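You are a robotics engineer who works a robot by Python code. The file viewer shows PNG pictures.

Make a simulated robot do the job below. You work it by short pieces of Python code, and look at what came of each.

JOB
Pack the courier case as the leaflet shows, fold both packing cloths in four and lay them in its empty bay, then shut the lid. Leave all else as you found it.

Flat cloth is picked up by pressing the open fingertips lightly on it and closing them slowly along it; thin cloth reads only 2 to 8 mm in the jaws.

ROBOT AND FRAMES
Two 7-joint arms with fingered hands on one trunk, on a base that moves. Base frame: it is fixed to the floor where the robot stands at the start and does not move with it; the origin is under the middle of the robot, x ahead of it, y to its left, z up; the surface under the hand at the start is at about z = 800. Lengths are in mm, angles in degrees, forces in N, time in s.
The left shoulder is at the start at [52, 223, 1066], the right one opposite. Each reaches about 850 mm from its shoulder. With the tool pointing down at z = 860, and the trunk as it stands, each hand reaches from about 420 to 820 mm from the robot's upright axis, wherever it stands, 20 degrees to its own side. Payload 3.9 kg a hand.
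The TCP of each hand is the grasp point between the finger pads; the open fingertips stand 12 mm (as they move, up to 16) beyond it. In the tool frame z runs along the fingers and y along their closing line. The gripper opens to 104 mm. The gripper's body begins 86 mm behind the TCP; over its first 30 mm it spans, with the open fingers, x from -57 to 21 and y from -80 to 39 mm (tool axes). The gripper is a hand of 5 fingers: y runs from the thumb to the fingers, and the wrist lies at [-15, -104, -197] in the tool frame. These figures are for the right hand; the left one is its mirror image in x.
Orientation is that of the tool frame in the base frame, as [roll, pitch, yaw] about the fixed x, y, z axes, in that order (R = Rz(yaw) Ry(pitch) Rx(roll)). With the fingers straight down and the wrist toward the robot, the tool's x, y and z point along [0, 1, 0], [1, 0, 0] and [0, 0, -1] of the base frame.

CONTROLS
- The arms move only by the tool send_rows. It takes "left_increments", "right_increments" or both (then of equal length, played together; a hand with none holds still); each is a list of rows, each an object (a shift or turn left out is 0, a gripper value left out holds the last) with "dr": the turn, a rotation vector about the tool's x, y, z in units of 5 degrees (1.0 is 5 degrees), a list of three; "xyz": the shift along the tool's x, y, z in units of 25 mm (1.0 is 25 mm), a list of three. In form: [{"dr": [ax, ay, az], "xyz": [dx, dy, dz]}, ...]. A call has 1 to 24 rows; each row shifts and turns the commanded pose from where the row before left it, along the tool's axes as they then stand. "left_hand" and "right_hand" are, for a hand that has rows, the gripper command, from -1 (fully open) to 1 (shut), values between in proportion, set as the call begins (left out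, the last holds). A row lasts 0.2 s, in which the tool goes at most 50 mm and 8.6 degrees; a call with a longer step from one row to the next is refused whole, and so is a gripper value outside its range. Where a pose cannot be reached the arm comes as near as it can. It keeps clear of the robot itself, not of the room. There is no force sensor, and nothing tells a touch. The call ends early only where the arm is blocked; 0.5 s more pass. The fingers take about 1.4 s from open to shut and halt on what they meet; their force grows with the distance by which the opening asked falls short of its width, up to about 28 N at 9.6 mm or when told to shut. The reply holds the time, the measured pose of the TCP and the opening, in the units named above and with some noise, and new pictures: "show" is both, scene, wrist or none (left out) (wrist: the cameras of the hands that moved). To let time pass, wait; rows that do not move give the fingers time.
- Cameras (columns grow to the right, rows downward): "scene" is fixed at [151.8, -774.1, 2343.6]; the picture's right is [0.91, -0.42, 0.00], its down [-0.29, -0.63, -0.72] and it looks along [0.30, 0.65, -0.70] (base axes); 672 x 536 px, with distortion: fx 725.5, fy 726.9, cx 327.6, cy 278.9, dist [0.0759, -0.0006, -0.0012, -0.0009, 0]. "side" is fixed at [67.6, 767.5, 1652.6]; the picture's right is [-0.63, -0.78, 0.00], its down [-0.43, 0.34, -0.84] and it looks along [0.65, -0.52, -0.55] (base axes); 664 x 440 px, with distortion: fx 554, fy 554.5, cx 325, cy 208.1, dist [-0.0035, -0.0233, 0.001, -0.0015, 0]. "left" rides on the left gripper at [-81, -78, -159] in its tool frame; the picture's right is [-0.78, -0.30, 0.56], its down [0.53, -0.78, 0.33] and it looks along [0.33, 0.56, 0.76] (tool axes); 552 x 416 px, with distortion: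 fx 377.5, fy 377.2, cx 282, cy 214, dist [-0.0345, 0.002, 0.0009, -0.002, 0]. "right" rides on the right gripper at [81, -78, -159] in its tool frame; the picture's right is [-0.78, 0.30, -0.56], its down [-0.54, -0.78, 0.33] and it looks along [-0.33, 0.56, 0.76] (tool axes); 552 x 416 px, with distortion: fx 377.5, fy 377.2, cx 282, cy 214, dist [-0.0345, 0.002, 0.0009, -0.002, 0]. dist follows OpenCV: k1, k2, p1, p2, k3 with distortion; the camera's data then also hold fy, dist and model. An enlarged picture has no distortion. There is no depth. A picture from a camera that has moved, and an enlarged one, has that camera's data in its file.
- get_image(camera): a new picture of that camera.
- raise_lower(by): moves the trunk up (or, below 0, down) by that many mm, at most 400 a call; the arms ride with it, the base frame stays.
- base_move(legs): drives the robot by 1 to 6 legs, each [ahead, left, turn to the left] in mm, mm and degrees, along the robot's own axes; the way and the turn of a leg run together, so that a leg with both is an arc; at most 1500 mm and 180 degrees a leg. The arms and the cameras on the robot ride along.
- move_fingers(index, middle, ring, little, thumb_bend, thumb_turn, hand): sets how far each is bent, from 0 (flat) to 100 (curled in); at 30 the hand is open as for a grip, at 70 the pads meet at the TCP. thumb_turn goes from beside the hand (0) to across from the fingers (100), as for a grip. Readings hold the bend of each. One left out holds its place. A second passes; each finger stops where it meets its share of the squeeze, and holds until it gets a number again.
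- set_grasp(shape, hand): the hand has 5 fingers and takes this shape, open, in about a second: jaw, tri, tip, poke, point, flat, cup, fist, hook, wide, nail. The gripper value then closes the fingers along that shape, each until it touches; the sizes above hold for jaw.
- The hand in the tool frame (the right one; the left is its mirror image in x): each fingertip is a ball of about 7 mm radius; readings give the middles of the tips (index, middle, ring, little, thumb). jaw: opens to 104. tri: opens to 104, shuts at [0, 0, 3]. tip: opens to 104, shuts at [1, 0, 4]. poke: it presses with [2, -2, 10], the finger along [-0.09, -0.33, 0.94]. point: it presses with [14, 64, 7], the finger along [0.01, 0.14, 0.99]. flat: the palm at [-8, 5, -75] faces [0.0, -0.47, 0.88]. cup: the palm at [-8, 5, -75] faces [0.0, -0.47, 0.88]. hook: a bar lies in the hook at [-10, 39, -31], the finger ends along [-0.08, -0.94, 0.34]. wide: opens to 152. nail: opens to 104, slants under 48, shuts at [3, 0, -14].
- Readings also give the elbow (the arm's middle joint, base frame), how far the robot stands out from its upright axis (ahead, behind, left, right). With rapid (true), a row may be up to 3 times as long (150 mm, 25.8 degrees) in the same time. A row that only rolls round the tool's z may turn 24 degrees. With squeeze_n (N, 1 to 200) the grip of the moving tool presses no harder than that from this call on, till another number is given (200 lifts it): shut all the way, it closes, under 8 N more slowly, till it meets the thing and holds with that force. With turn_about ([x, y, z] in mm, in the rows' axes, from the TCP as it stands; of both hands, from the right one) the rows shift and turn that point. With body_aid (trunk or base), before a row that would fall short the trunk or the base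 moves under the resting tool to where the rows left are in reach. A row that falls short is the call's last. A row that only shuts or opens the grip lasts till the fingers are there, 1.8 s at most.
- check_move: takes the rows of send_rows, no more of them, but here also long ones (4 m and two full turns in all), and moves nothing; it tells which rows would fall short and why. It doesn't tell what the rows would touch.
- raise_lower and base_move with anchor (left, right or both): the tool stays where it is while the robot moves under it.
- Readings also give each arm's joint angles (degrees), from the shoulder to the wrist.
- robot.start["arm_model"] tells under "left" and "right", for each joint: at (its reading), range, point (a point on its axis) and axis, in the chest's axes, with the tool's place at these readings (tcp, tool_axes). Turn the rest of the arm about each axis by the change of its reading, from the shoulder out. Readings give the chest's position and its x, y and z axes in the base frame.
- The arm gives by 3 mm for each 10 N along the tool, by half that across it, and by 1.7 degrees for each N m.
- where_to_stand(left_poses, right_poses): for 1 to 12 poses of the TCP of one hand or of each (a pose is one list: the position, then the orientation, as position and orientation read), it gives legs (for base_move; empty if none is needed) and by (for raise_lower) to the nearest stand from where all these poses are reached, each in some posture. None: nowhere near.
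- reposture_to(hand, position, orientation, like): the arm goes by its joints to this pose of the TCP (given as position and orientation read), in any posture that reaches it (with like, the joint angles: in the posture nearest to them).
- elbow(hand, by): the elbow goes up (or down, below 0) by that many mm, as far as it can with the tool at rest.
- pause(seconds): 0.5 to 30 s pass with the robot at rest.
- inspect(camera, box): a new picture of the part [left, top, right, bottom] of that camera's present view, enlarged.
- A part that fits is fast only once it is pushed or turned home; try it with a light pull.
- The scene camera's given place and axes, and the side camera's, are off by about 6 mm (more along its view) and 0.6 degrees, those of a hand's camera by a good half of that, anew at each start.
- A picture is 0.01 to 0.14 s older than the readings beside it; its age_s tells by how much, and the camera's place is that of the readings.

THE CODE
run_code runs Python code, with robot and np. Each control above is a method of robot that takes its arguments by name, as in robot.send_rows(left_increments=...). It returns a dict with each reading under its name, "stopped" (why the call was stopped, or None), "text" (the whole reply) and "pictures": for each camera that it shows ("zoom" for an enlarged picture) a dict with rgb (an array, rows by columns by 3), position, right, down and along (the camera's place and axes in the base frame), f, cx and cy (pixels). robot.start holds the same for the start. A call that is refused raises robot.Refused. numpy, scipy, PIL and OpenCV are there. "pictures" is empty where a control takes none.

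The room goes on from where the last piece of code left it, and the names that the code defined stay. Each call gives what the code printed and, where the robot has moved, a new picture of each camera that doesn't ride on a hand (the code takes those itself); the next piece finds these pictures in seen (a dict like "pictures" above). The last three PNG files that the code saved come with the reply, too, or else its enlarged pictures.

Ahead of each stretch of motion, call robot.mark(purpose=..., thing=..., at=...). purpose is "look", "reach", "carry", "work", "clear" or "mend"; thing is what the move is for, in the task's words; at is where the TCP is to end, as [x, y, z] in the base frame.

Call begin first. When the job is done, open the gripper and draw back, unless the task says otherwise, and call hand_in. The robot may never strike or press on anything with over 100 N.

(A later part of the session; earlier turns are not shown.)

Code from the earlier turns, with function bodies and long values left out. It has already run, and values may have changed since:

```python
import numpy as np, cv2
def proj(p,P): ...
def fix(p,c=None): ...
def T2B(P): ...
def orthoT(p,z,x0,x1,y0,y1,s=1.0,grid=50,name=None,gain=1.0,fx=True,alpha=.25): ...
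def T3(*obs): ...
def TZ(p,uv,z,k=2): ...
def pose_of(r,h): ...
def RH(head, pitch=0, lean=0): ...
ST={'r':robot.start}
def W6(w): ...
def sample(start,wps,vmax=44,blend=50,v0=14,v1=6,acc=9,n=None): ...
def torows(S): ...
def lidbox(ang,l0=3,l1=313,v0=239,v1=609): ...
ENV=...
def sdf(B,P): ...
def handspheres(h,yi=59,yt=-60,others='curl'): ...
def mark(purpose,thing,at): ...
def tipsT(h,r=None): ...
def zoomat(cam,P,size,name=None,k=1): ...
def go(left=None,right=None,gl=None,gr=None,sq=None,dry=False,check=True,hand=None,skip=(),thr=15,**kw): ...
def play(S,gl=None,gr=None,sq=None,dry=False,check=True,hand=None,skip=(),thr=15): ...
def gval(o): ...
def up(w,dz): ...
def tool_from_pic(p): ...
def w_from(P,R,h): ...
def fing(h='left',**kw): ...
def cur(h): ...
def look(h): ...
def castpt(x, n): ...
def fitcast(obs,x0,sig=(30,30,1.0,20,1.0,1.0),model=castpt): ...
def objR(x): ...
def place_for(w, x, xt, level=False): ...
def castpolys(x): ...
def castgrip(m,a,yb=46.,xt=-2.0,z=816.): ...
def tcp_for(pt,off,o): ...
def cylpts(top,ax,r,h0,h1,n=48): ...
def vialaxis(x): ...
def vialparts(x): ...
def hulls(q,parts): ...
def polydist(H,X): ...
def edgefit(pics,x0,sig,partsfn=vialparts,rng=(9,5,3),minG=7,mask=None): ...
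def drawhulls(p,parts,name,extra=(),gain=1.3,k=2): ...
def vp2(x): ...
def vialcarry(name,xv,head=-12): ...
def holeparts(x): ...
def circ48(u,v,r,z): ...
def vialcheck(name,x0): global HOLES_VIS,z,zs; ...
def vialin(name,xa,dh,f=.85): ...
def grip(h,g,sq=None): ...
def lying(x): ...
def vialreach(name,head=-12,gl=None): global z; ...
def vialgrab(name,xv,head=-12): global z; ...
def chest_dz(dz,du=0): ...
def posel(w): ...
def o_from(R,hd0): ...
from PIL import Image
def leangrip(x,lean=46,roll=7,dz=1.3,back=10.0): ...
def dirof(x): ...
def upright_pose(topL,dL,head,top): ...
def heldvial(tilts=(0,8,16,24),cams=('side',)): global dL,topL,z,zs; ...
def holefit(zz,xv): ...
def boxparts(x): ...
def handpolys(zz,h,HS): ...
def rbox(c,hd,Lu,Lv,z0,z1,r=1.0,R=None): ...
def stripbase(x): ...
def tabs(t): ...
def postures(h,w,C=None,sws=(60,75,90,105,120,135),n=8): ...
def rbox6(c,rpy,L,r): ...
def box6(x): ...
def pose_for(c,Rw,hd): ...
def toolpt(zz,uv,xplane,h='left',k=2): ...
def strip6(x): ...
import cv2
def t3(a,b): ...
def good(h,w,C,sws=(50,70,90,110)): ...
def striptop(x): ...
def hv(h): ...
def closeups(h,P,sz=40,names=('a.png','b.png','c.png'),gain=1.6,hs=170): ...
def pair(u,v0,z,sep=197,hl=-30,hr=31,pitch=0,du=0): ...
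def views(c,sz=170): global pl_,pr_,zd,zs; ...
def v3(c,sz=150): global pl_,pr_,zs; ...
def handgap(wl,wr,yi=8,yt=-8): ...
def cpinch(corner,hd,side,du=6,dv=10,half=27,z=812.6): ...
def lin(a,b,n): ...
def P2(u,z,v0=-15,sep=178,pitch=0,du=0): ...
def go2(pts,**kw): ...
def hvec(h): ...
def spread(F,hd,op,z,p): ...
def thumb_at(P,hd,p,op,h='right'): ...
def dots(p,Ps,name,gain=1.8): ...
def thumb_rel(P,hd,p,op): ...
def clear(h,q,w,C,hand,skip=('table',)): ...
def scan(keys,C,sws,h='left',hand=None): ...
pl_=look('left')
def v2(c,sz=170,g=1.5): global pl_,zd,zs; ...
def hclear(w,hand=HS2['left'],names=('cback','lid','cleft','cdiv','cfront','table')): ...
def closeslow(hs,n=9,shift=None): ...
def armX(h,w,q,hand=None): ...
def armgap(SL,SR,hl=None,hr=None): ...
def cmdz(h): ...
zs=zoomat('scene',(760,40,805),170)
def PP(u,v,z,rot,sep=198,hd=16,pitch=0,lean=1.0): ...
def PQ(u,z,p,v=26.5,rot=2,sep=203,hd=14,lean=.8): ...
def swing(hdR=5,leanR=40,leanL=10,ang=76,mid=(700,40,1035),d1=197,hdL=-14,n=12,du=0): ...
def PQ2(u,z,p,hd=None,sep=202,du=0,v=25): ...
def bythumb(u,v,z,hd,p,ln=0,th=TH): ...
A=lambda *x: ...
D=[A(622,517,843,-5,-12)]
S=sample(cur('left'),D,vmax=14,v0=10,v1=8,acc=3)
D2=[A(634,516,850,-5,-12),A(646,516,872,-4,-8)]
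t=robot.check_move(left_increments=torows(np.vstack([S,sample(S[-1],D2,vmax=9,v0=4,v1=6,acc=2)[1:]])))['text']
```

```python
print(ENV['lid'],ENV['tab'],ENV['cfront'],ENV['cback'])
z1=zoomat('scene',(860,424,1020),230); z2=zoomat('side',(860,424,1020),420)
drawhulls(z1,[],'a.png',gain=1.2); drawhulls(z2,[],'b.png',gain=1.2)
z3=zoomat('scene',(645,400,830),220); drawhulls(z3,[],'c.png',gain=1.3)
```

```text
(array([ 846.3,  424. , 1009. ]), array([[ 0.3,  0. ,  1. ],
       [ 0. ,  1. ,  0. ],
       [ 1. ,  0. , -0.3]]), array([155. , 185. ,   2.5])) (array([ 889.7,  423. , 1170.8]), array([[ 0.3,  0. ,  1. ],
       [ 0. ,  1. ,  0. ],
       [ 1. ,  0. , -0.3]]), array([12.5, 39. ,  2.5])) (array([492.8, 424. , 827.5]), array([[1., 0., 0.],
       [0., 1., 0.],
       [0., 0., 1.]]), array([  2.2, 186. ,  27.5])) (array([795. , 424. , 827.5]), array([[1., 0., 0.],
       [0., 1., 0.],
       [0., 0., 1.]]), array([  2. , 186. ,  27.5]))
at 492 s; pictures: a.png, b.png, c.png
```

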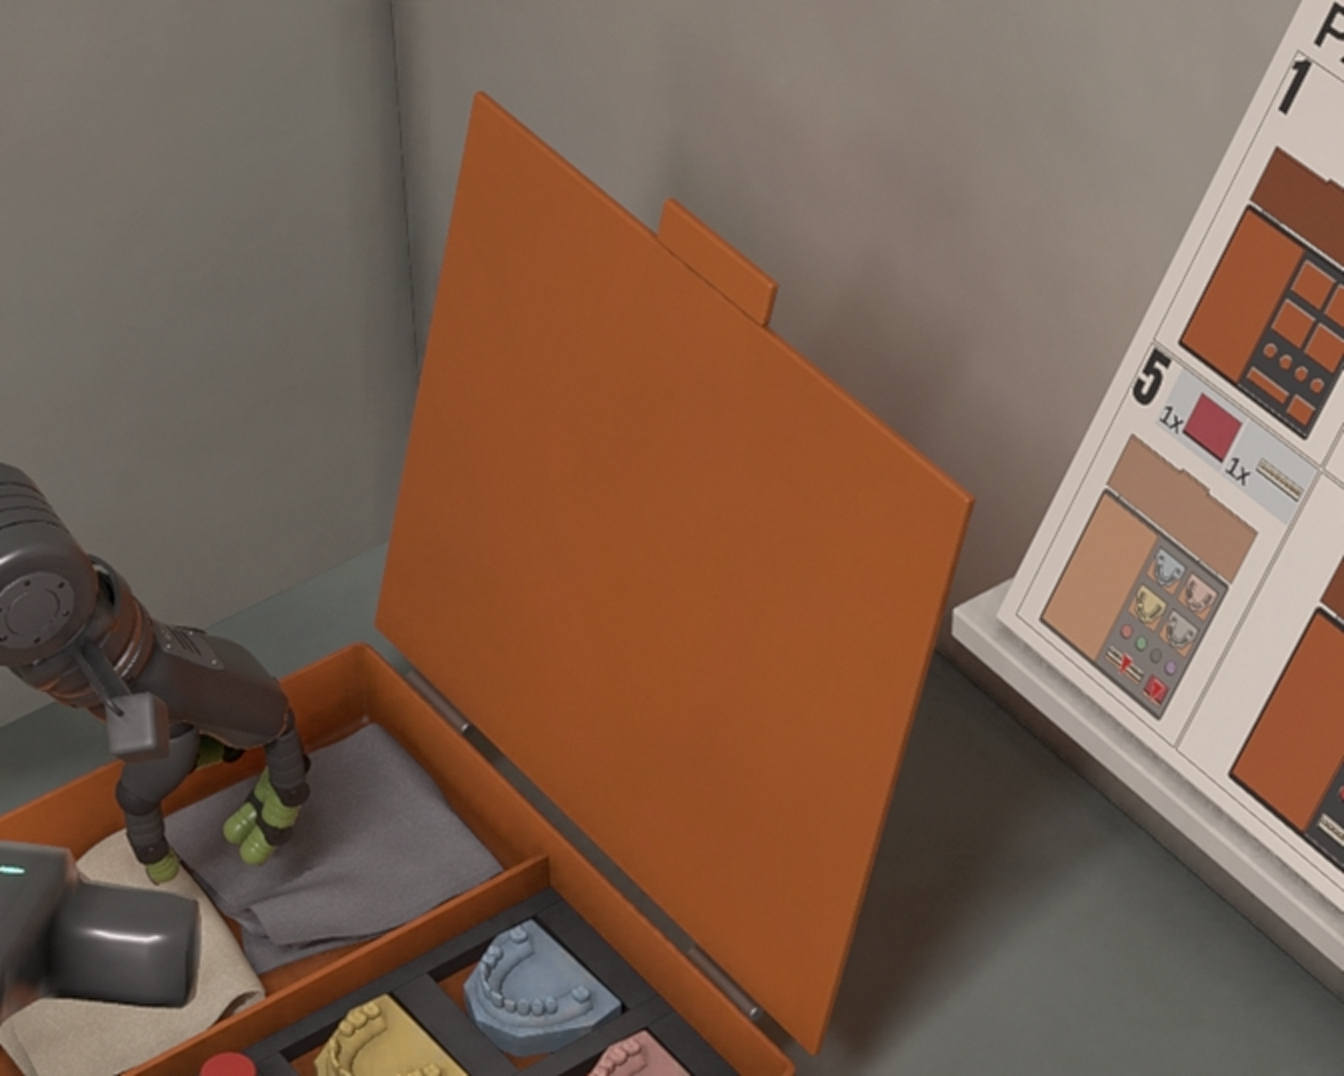

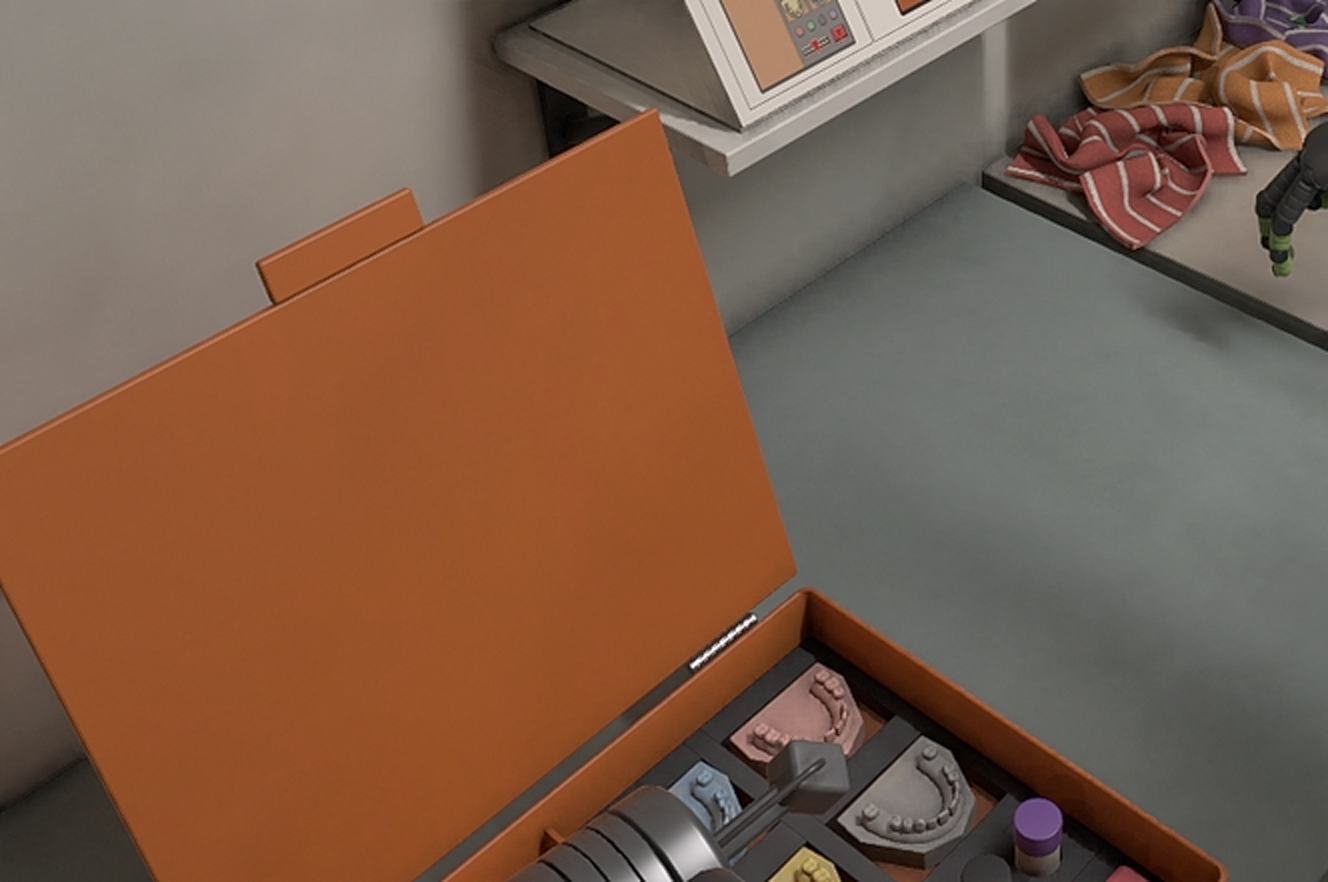

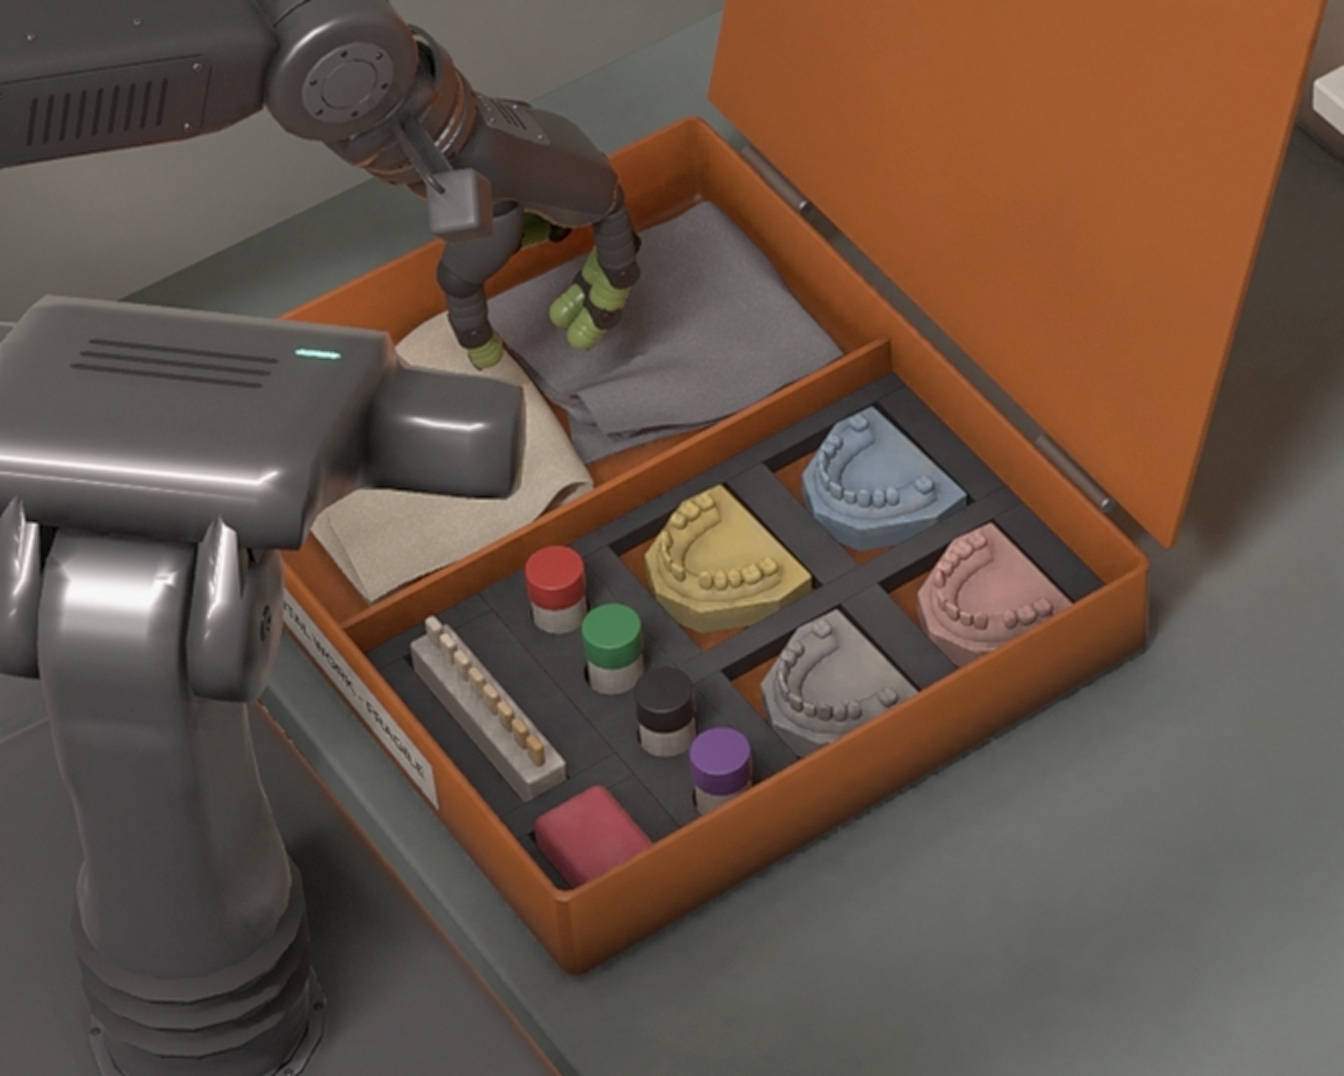

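```python
def camat(w):
    P,R=W6(np.array(w,float)); P0,R0=pose_of(ST['r'],'left'); p=dict(pl_)
    M=R@np.linalg.inv(R0) if False else None
    Rw=RH(*w[3:]); c=np.array(w[:3])+Rw@np.array([-81,-78,-159.])
    ax=[Rw@np.array(a) for a in ([-0.78,-0.30,0.56],[0.53,-0.78,0.33],[0.33,0.56,0.76])]
    return lambda X:[tuple(np.round([282+377*((x-c)@ax[0])/((x-c)@ax[2]),214+377*((x-c)@ax[1])/((x-c)@ax[2])]).astype(int)*2) for x in np.array(X,float)]
X=[(520,465,808),(520,598,808),(650,598,815),(650,465,815)]
for w in (A(646,517,1000,-4,-8),A(646,517,1000,0,-15),A(640,517,1020,8,-15),A(620,510,1020,5,-12),A(650,520,1060,10,-12)):
    print(w,[tuple(int(i) for i in p) for p in camat(w)(X)])
for nm,a,b in (('top right corner',(970,502),(655,112)),('tab right',(772,287),(408,190)),('tab left',(668,201),(258,264)),('bottom right',(816,1053),(795,574))):
    print(nm,T3((z1,a,2),(z2,b,2)))
```

```text
[ 646.  517. 1000.   -4.   -8.    0.] [(1094, 822), (788, 958), (634, 670), (870, 522)]
[ 646.  517. 1000.    0.  -15.    0.] [(1034, 768), (746, 880), (610, 618), (848, 484)]
[ 640.  517. 1020.    8.  -15.    0.] [(990, 770), (710, 834), (614, 582), (856, 488)]
[ 620.  510. 1020.    5.  -12.    0.] [(978, 746), (702, 828), (602, 578), (832, 472)]
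[ 650.  520. 1060.   10.  -12.    0.] [(1016, 806), (744, 852), (662, 608), (896, 534)]
top right corner (array([ 884.2,  241.5, 1159. ]), [[-0.1, 0.2], [-0.1, -0.1]])
tab right (array([ 889.6,  386.7, 1181.2]), [[0.1, -0.3], [0.2, 0.2]])
tab left (array([ 890.1,  464.6, 1181.3]), [[0.1, -0.4], [0.3, 0.3]])
bottom right (array([805.5, 241.7, 860.7]), [[-0.5, 0.7], [-0.4, -0.5]])
at 492 s; pictures: none, as the robot has not moved
```

```python
H=np.array([803.5,855.5]); VL=535
def lidpt(th,R,s):
    a=np.radians(th); return H+R*np.array([-np.cos(a),np.sin(a)])+s*np.array([np.sin(a),np.cos(a)])
def bytcp(th,R,p): q=lidpt(th,R,2.5); return A(q[0],VL,q[1],0,p)
def byth(q,p,o): return bythumb(q[0],VL,q[1],0,p,0,np.array([0,-(o/2+7),2.5]))
UP=[A(642,517,940,2,-14),A(640,517,1010,8,-21)]
APP=[A(700,524,1100,4,-5),A(790,532,1185,0,10),A(870,VL,1202,0,15),bytcp(105,338,15)]
DN=[bytcp(105,293,15)]
ARC1=[bytcp(t,294+(105-t)*.15,15+(105-t)*.08) for t in np.linspace(105,66,7)[1:]]
ARC2=[byth(lidpt(t,R,-9),p,64) for t,R,p in ((52,298,19),(42,298,20),(32,299,20),(22,301,20),(13,305,19))]
END=[byth(q,18,64) for q in ((491,882),(486,867),(482,861),(476,858))]
for w in UP+APP+DN+ARC1+ARC2+END: print(w)
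SK=('beige_cloth','beige','lid','tab')
S0=sample(cur('left'),UP+APP,vmax=44); print(len(S0))
def chk(S):
    m=int(np.ceil((len(S)-1)/24)); SS=np.vstack([S[:-1:m],S[-1:]]); print(robot.check_move(left_increments=torows(SS))['text'][:300])
Sall=np.vstack([S0,sample(S0[-1],DN+ARC1+ARC2+END,vmax=40,blend=10)[1:]]); chk(Sall)
def hc(w,o,names):
    HS_,N=handspheres('left',o/2+7,-(o/2+7),'tri'); X=HS_[:,:3]@RH(*w[3:]).T+w[:3]; out={}
    for n,B in names.items():
        d=sdf(B,X)-HS_[:,3]; j=d.argmin(); out[n]=(round(float(d[j]),1),N[j])
    return out
print('approach',min((hc(w,44,{'lid':lidbox(105)})['lid'] for w in S0)))
print('down',hc(DN[0],44,{'lid':lidbox(105)}),hc(DN[0],15,{'lid':lidbox(105)}))
for w in ARC2[-1:]+END: print(hc(w,64,{k:ENV[k] for k in ('bench','trays','cfront')}|{'closed':lidbox(0)}))
```

```text
[642. 517. 940.   2. -14.   0.]
[ 640.  517. 1010.    8.  -21.    0.]
[ 700.  524. 1100.    4.   -5.    0.]
[ 790.  532. 1185.    0.   10.    0.]
[ 870.  535. 1202.    0.   15.    0.]
[ 893.4  535.  1181.3    0.    15.     0. ]
[ 881.7  535.  1137.9    0.    15.     0. ]
[ 849.6  535.  1146.9    0.    15.5    0. ]
[ 816.3  535.  1151.2    0.    16.     0. ]
[ 782.7  535.  1151.7    0.    16.6    0. ]
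[ 749.1  535.  1148.4    0.    17.1    0. ]
[ 716.   535.  1141.3    0.    17.6    0. ]
[ 683.8  535.  1130.4    0.    18.1    0. ]
[ 649.   535.  1099.8    0.    19.     0. ]
[ 611.8  535.  1063.9    0.    20.     0. ]
[ 581.  535. 1022.    0.   20.    0.]
[556.8 535.  975.6   0.   20.    0. ]
[540.4 535.  930.4   0.   19.    0. ]
[527.3 535.  896.4   0.   18.    0. ]
[522.3 535.  881.4   0.   18.    0. ]
[518.3 535.  875.4   0.   18.    0. ]
[512.3 535.  872.4   0.   18.    0. ]
15
every row is in reach
left fingertips at the last pose, as now bent (base frame): [[414.0, 625.0, 875.0], [411.0, 642.0, 875.0], [362.0, 648.0, 922.0], [357.0, 660.0, 928.0], [370.0, 625.0, 862.0]]
approach (14.8, 'thumb')
down {'lid': (10.9, 'curled')} {'lid': (1.0, 'thumb')}
{'bench': (68.8, 'thumb'), 'trays': (103.5, 'wrist'), 'cfront': (54.3, 'thumb'), 'closed': (46.6, 'thumb')}
{'bench': (45.7, 'thumb'), 'trays': (73.8, 'wrist'), 'cfront': (20.3, 'thumb'), 'closed': (13.3, 'thumb')}
{'bench': (39.0, 'thumb'), 'trays': (60.2, 'wrist'), 'cfront': (6.1, 'thumb'), 'closed': (-0.3, 'thumb')}
{'bench': (35.0, 'thumb'), 'trays': (53.3, 'wrist'), 'cfront': (3.6, 'thumb'), 'closed': (1.0, 'thumb')}
{'bench': (28.6, 'thumb'), 'trays': (46.7, 'wrist'), 'cfront': (7.9, 'thumb'), 'closed': (7.0, 'thumb')}
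at 492 s; pictures: scene, side
```

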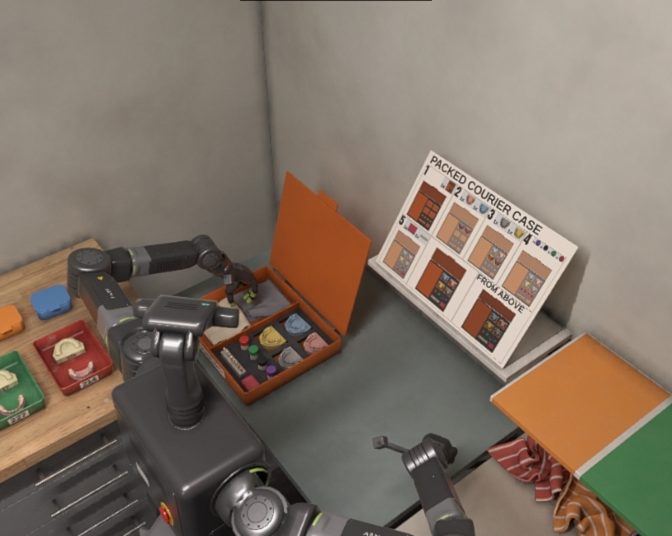

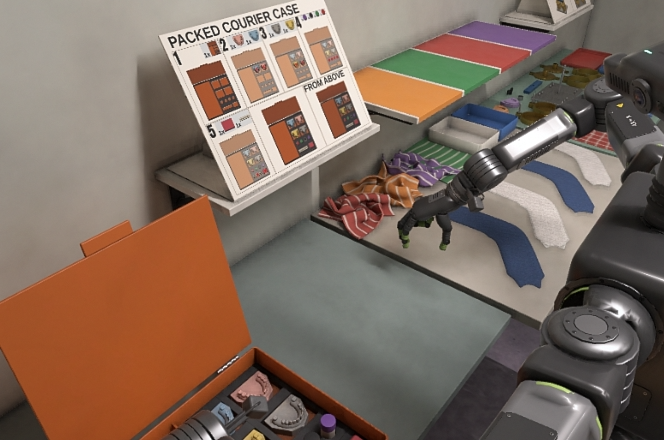

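```python
mark('reach','lid',DN[0])
go(left=UP,gl=gval(44),vmax=40,v0=14,v1=16)
pl_=look('left'); drawhulls(pl_,[],'a.png',gain=1.1)
orthoT(pl_,810,480,810,420,630,3.4,grid=20,gain=1.0,alpha=.12,name='b.png');
```

```text
t=493.2 rows=6 stopped=None
 left: [ 640.6  514.7 1010.5    8.   -21.1   -0.2] err [ 0.6 -2.3  0.5 -0.  -0.1 -0.2] open 44.3 q [ 94  85 -82  91  87 -85  14] sw 81 elbow [ 314.3  543.5 1176.8]
at 493 s; pictures: scene, side, a.png, b.png
```

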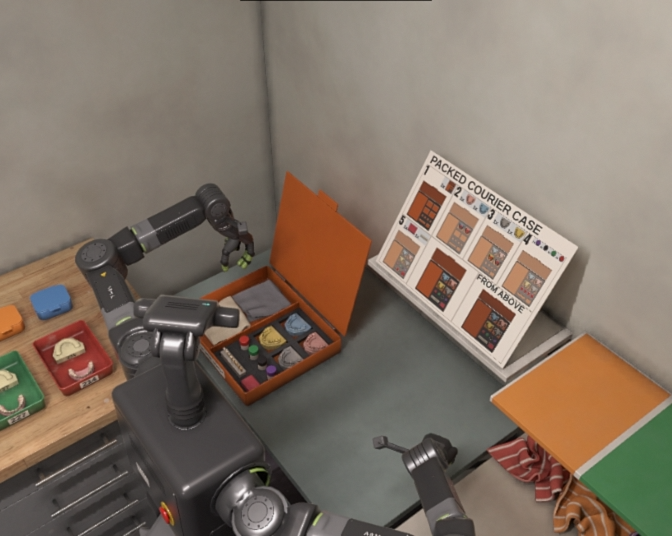

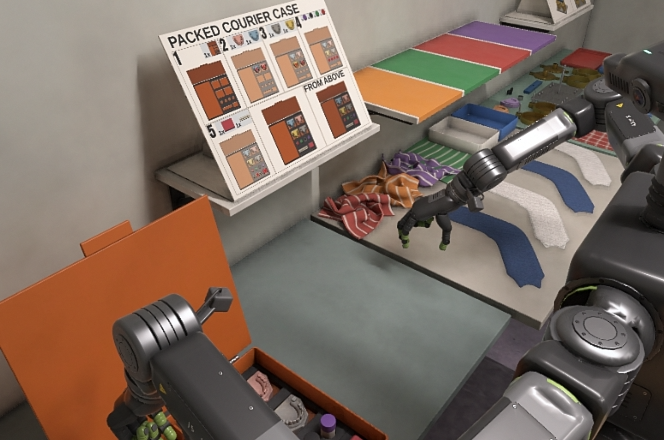

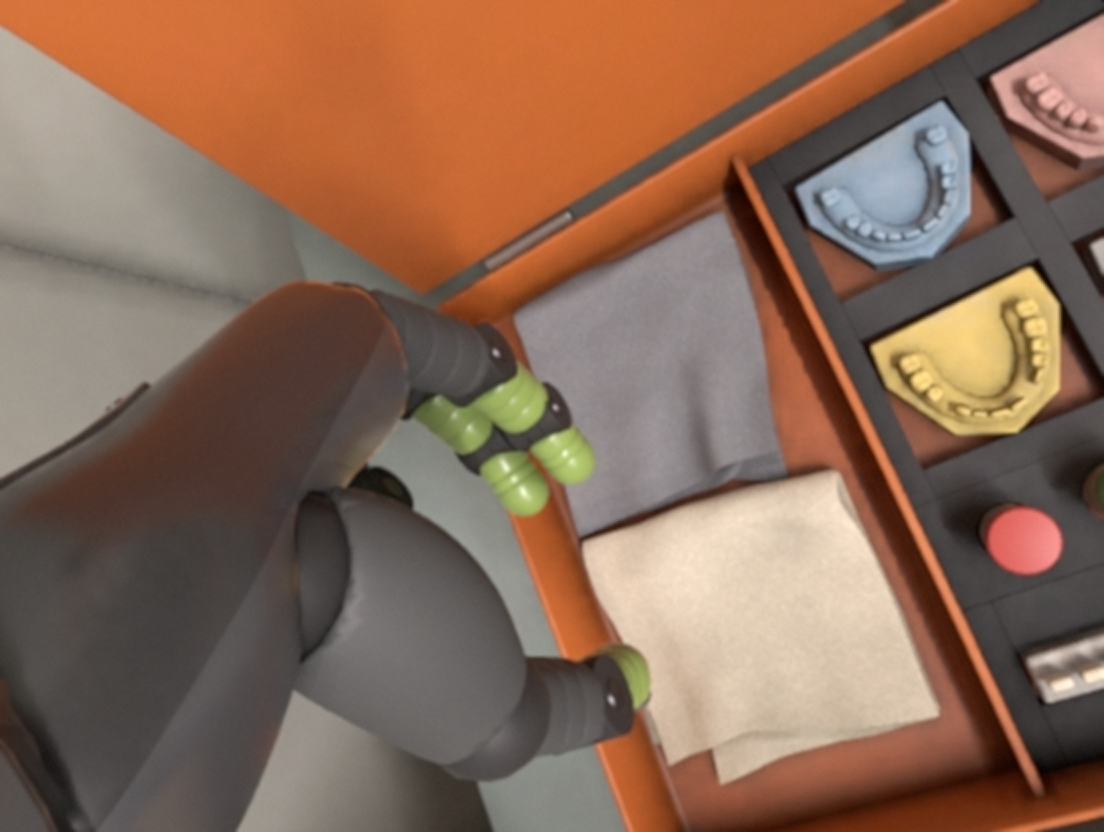

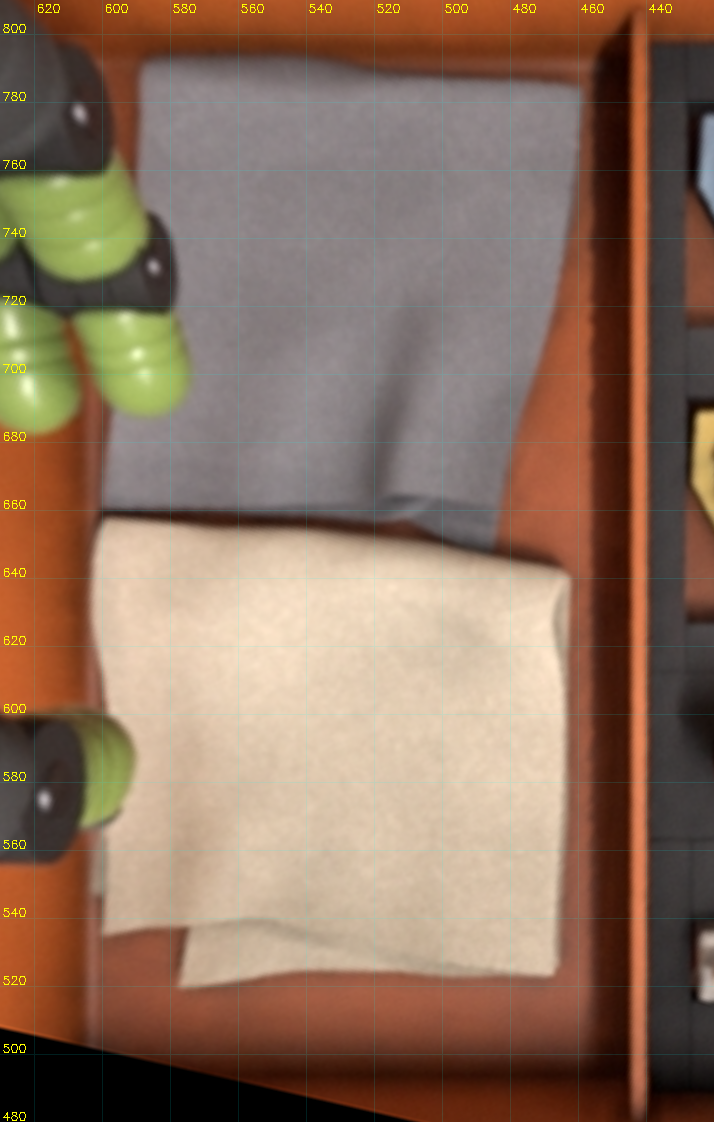

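```python
APP=[A(700,524,1105,4,-5),A(790,532,1190,0,10),A(868,VL,1206,0,15),bytcp(105,338,15)]
go(left=APP,vmax=44,v0=16,v1=8,blend=30)
print(tipsT('left')[[0,1,4]])
v2((885,535,1160),110,g=1.2)
```

```text
t=496.1 rows=11 stopped=None
 left: [ 894.1  534.8 1180.3   -0.3   14.9    0.2] err [ 0.7 -0.2 -1.  -0.3 -0.1  0.2] open 44.3 q [105  52 -72  40  86 -63 -15] sw 65 elbow [ 475.5  461.  1230.3]
[[ 922.9  526.  1183.8]
 [ 923.3  543.6 1184.4]
 [ 865.6  535.5 1170.2]]
Traceback (most recent call last):
  File "code322", line 4, in <module>
    v2((885,535,1160),110,g=1.2)
    ~~^^^^^^^^^^^^^^^^^^^^^^^^^^
  File "code232", line 6, in v2
    pl_=look('left'); zs=zoomat('scene',c,sz); zd=zoomat('side',c,sz*1.45)
                         ~~~~~~^^^^^^^^^^^^^^
  File "code24", line 11, in zoomat
    base={'scene':S0,'side':D0}.get(cam) or img(cam)
         ^^^^^^^^^^^^^^^^^^^^^^^^^^^^^^^^^^^^^^^^^^^
ValueError: The truth value of an array with more than one element is ambiguous. Use a.any() or a.all()
at 496 s; pictures: scene, side
```

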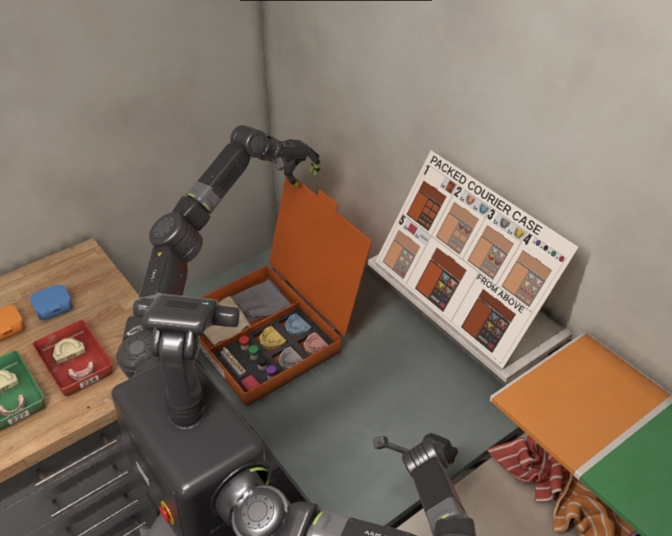

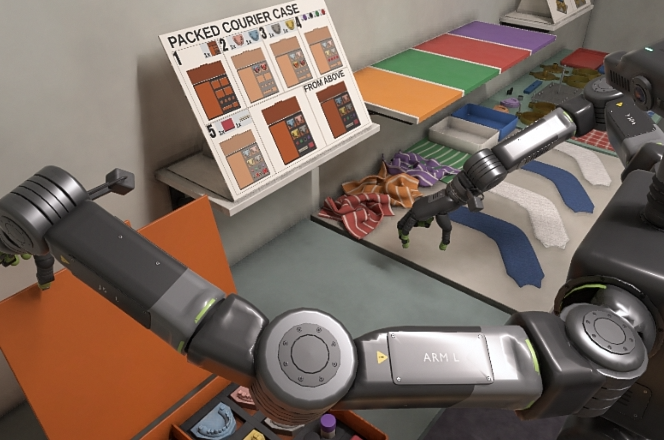

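```python
S0=robot.start['pictures']['scene']
pl_=look('left'); zs=zoomat('scene',(885,535,1165),90)
E=[T2B(np.r_[lidpt(105,314,s)[0],v,lidpt(105,314,s)[1]]) for s in (0,) for v in (470,490,510,530,550,570,590,609)]
def dots(p,pts,name,g=1.2):
    drawhulls(p,[],name,gain=g); im=np.array(Image.open(name))
    for uv in proj(fix(p),np.array(pts)): cv2.circle(im,tuple(np.round((uv+.5)*2-.5).astype(int).tolist()),3,(0,255,255),-1)
    Image.fromarray(im).save(name)
dots(pl_,E,'a.png'); dots(zs,E,'b.png')
```

```text
at 496 s; pictures: a.png, b.png
```

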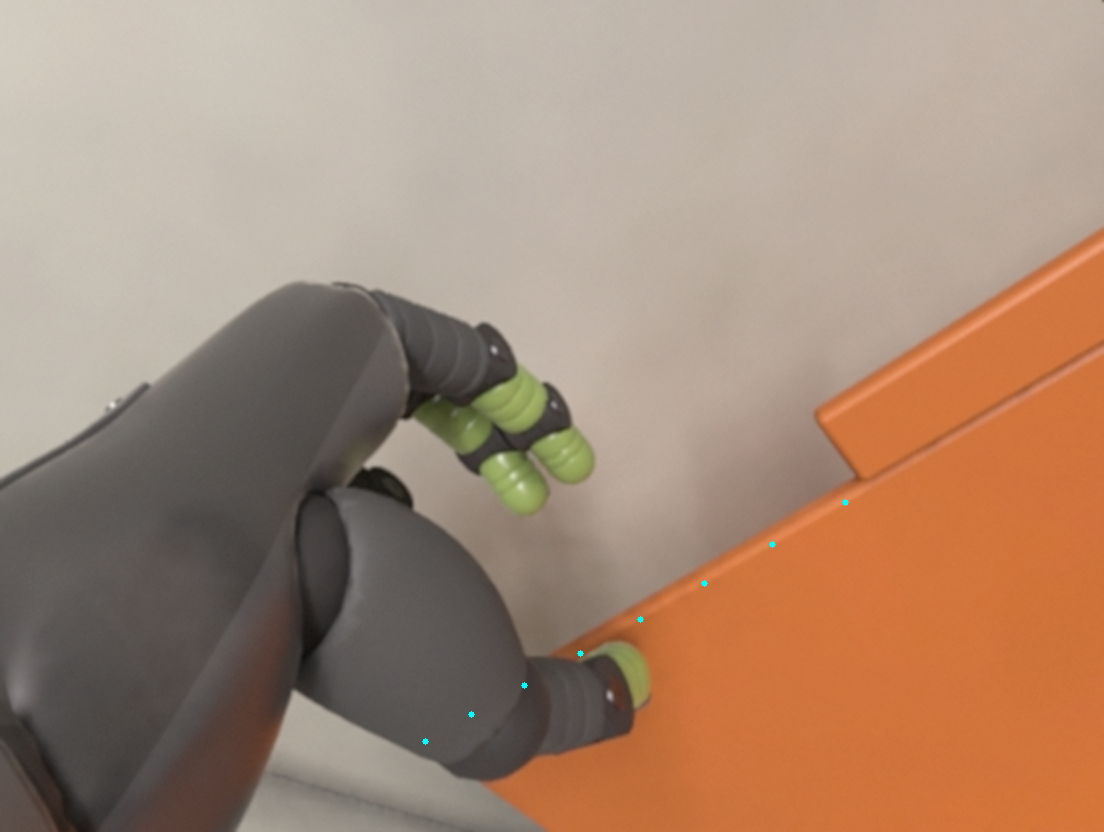

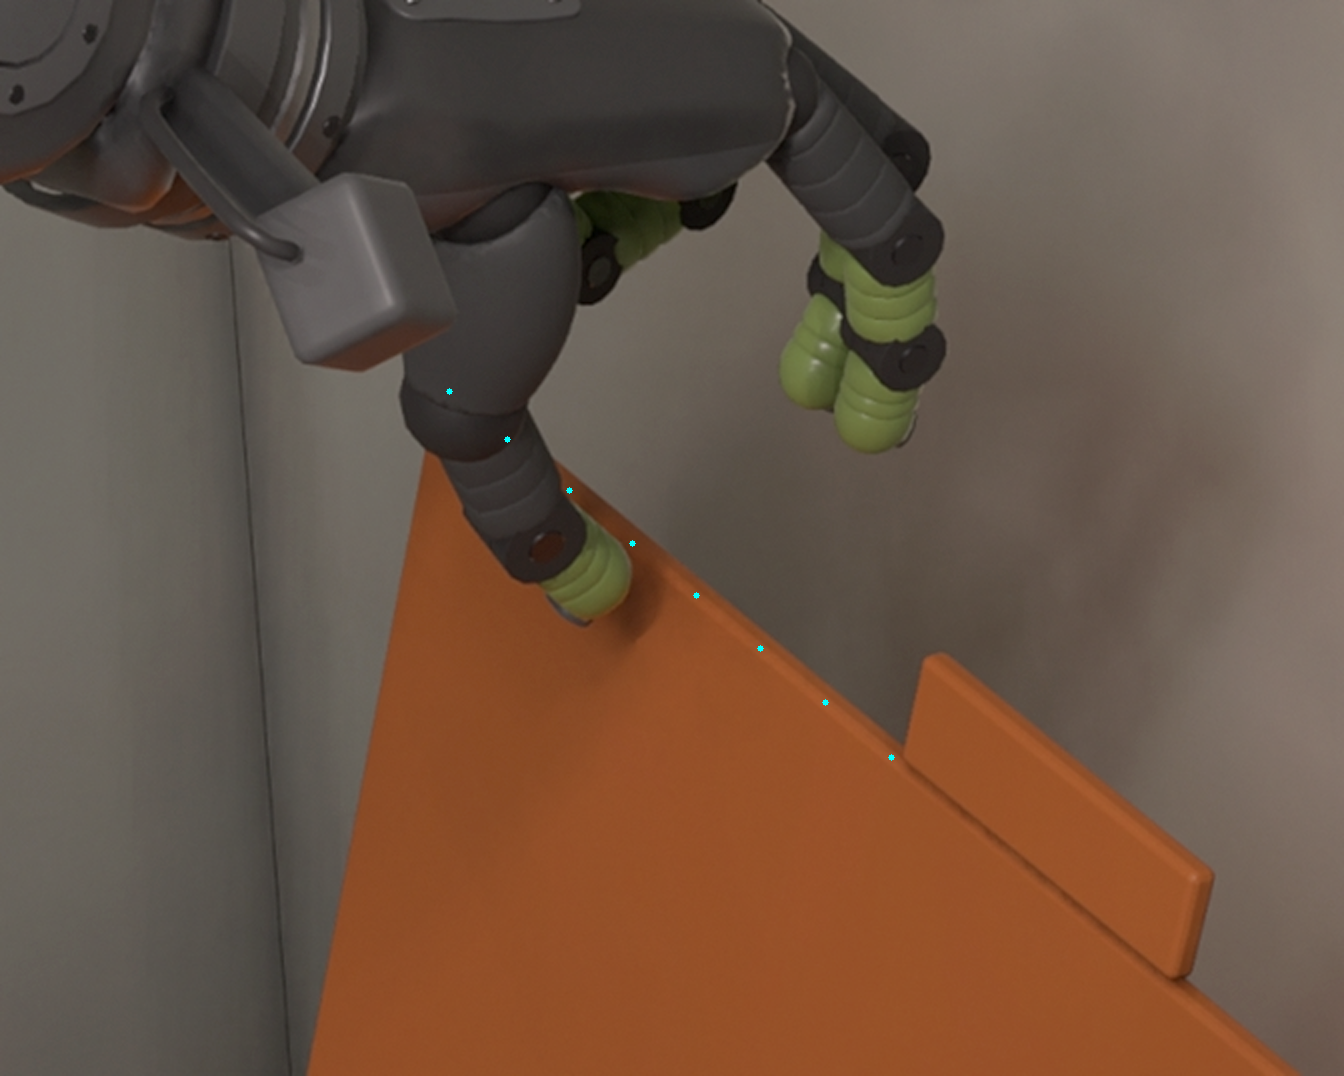

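```python
go(left=DN,vmax=16,v0=10,v1=6)
mark('work','lid: shut it',END[-1])
ARC1=[bytcp(t,293+(105-t)*.17,15+(105-t)*.08) for t in np.linspace(105,66,9)[1:]]
go(left=ARC1,gl=gval(17),sq=10,vmax=24,v0=3,v1=12,acc=3,blend=10)
print(tipsT('left')[[0,1,4]])
pl_=look('left'); zs=zoomat('scene',(700,450,1000),260)
def edge(th): return [T2B(np.r_[lidpt(th,314,0)[0],v,lidpt(th,314,0)[1]]) for v in (241,280,320,360,470,490,510,550,570,590,609)]
dots(pl_,edge(66),'a.png'); dots(zs,edge(66),'b.png')
```

```text
t=498.2 rows=4 stopped=None
 left: [ 880.6  535.  1137.1   -0.2   14.8    0. ] err [-1.2  0.  -0.8 -0.2 -0.2  0. ] open 44.3 q [101  59 -77  51  88 -58 -10] sw 71 elbow [ 446.7  488.  1206.5]
t=501.9 rows=13 stopped=None
 left: [ 684.4  534.1 1128.6    0.3   18.4   -0.1] err [ 0.5 -0.9 -1.6  0.3  0.3 -0.1] open 15.2 q [ 97  97 -73 100  90 -55   4] sw 73 elbow [ 241.4  541.6 1178.1]
[[ 701.   525.3 1129.6]
 [ 700.5  542.8 1130. ]
 [ 668.9  534.6 1120.9]]
at 502 s; pictures: scene, side, a.png, b.png
```

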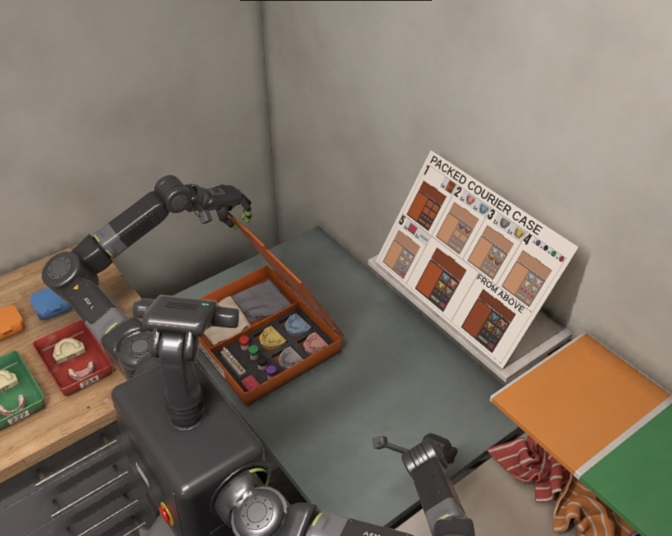

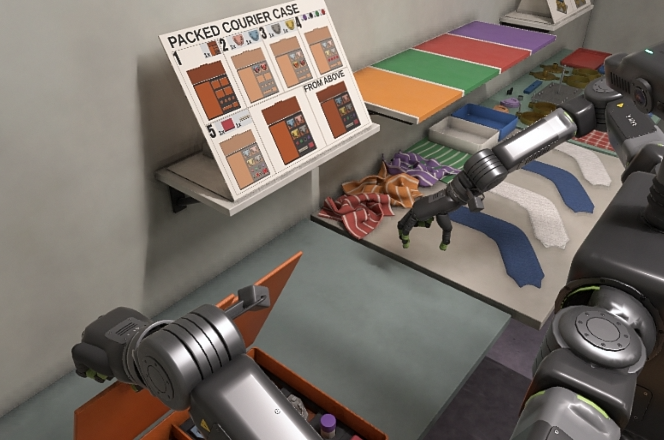

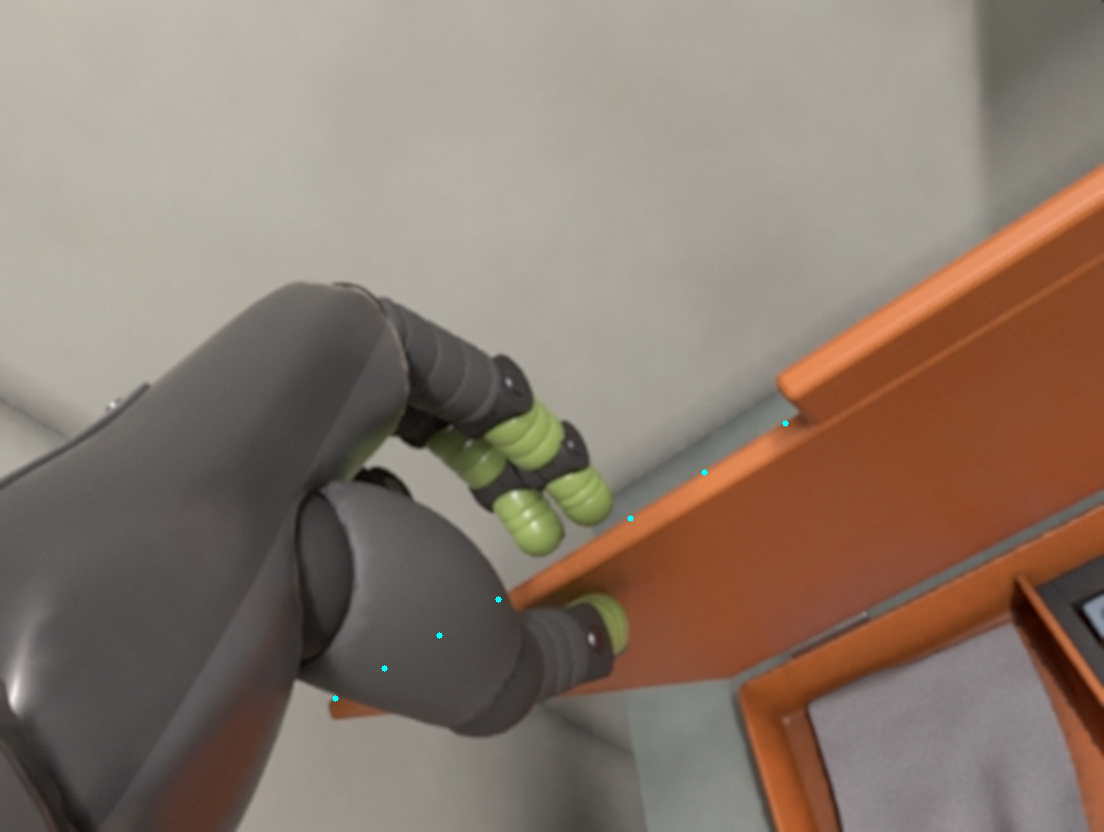

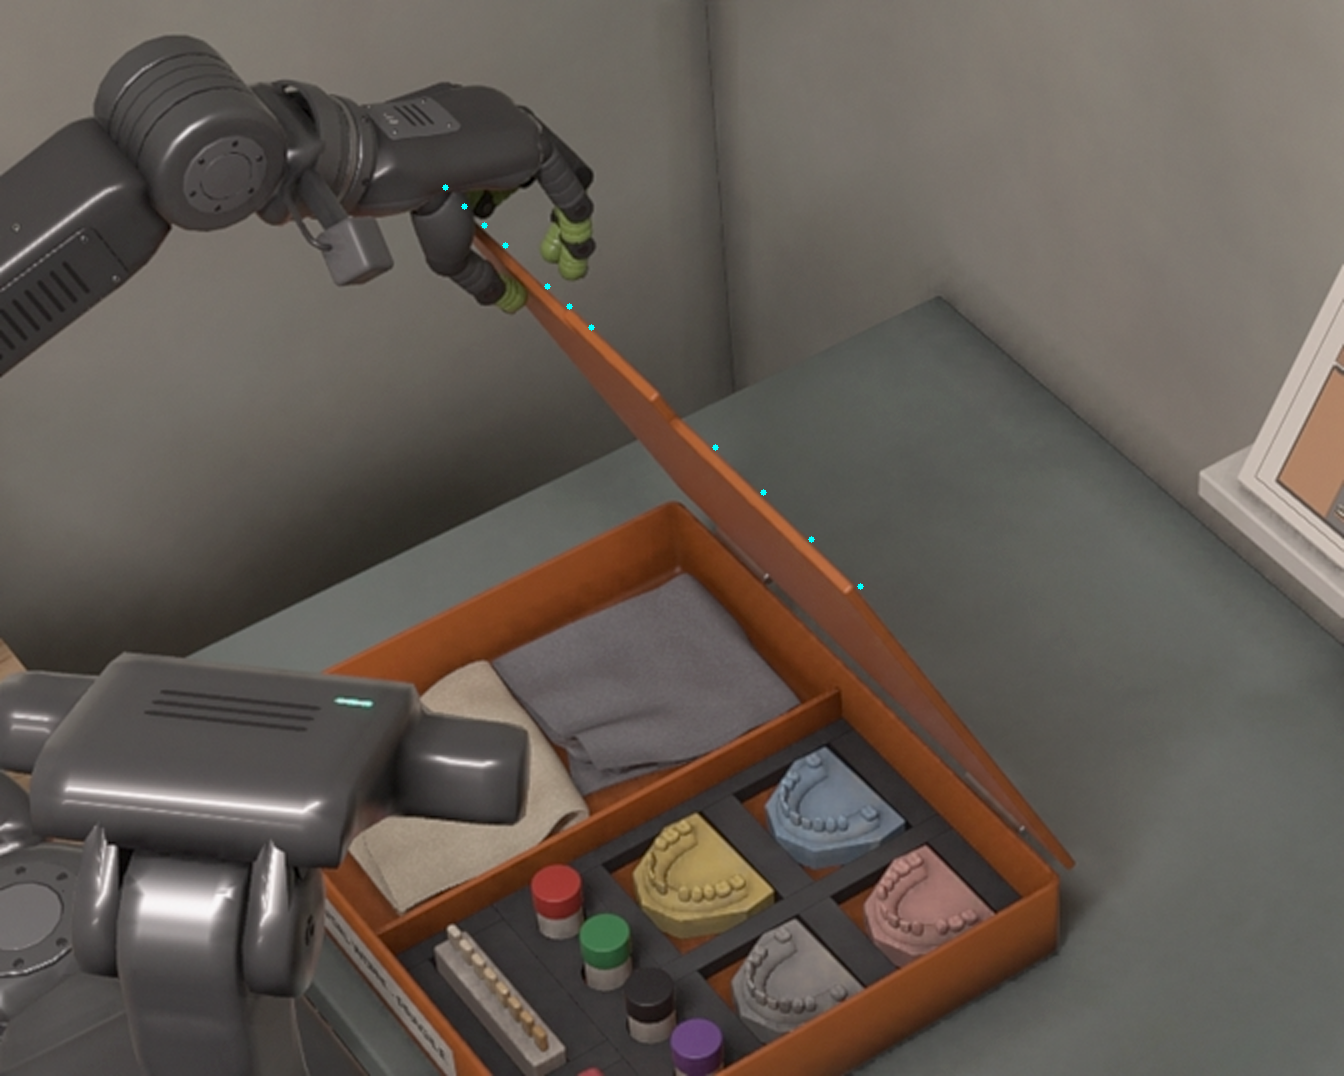

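```python
ARC2=[byth(lidpt(t,R,-8.5),p,62) for t,R,p in ((54,298,19),(46,298,20),(38,298,20),(30,299,20),(22,301,20),(14,304,19))]
S=sample(cur('left'),ARC2,vmax=24,v0=8,v1=8,acc=3,blend=10)
t=robot.check_move(left_increments=torows(S))['text']; print(t[:40]); assert 'every row is in reach' in t
play({'left':S},gl=gval(63))
print(tipsT('left')[[0,1,4]])
pl_=look('left'); zs=zoomat('scene',(600,400,880),230)
dots(pl_,edge(14),'a.png'); dots(zs,edge(14),'b.png')
```

```text
every row is in reach
left fingertips at
t=505.1 rows=14 stopped=None
 left: [540.1 535.5 934.6   0.   19.4   0.5] err [-1.4  0.5 -0.9  0.   0.4  0.5] open 65.4 q [ 100  127 -110  117   94  -25  -18] sw 92 elbow [  87.8  488.6 1142.6]
[[577.7 526.4 942.8]
 [576.9 544.3 943.5]
 [503.6 536.  918.2]]
at 505 s; pictures: scene, side, a.png, b.png
```

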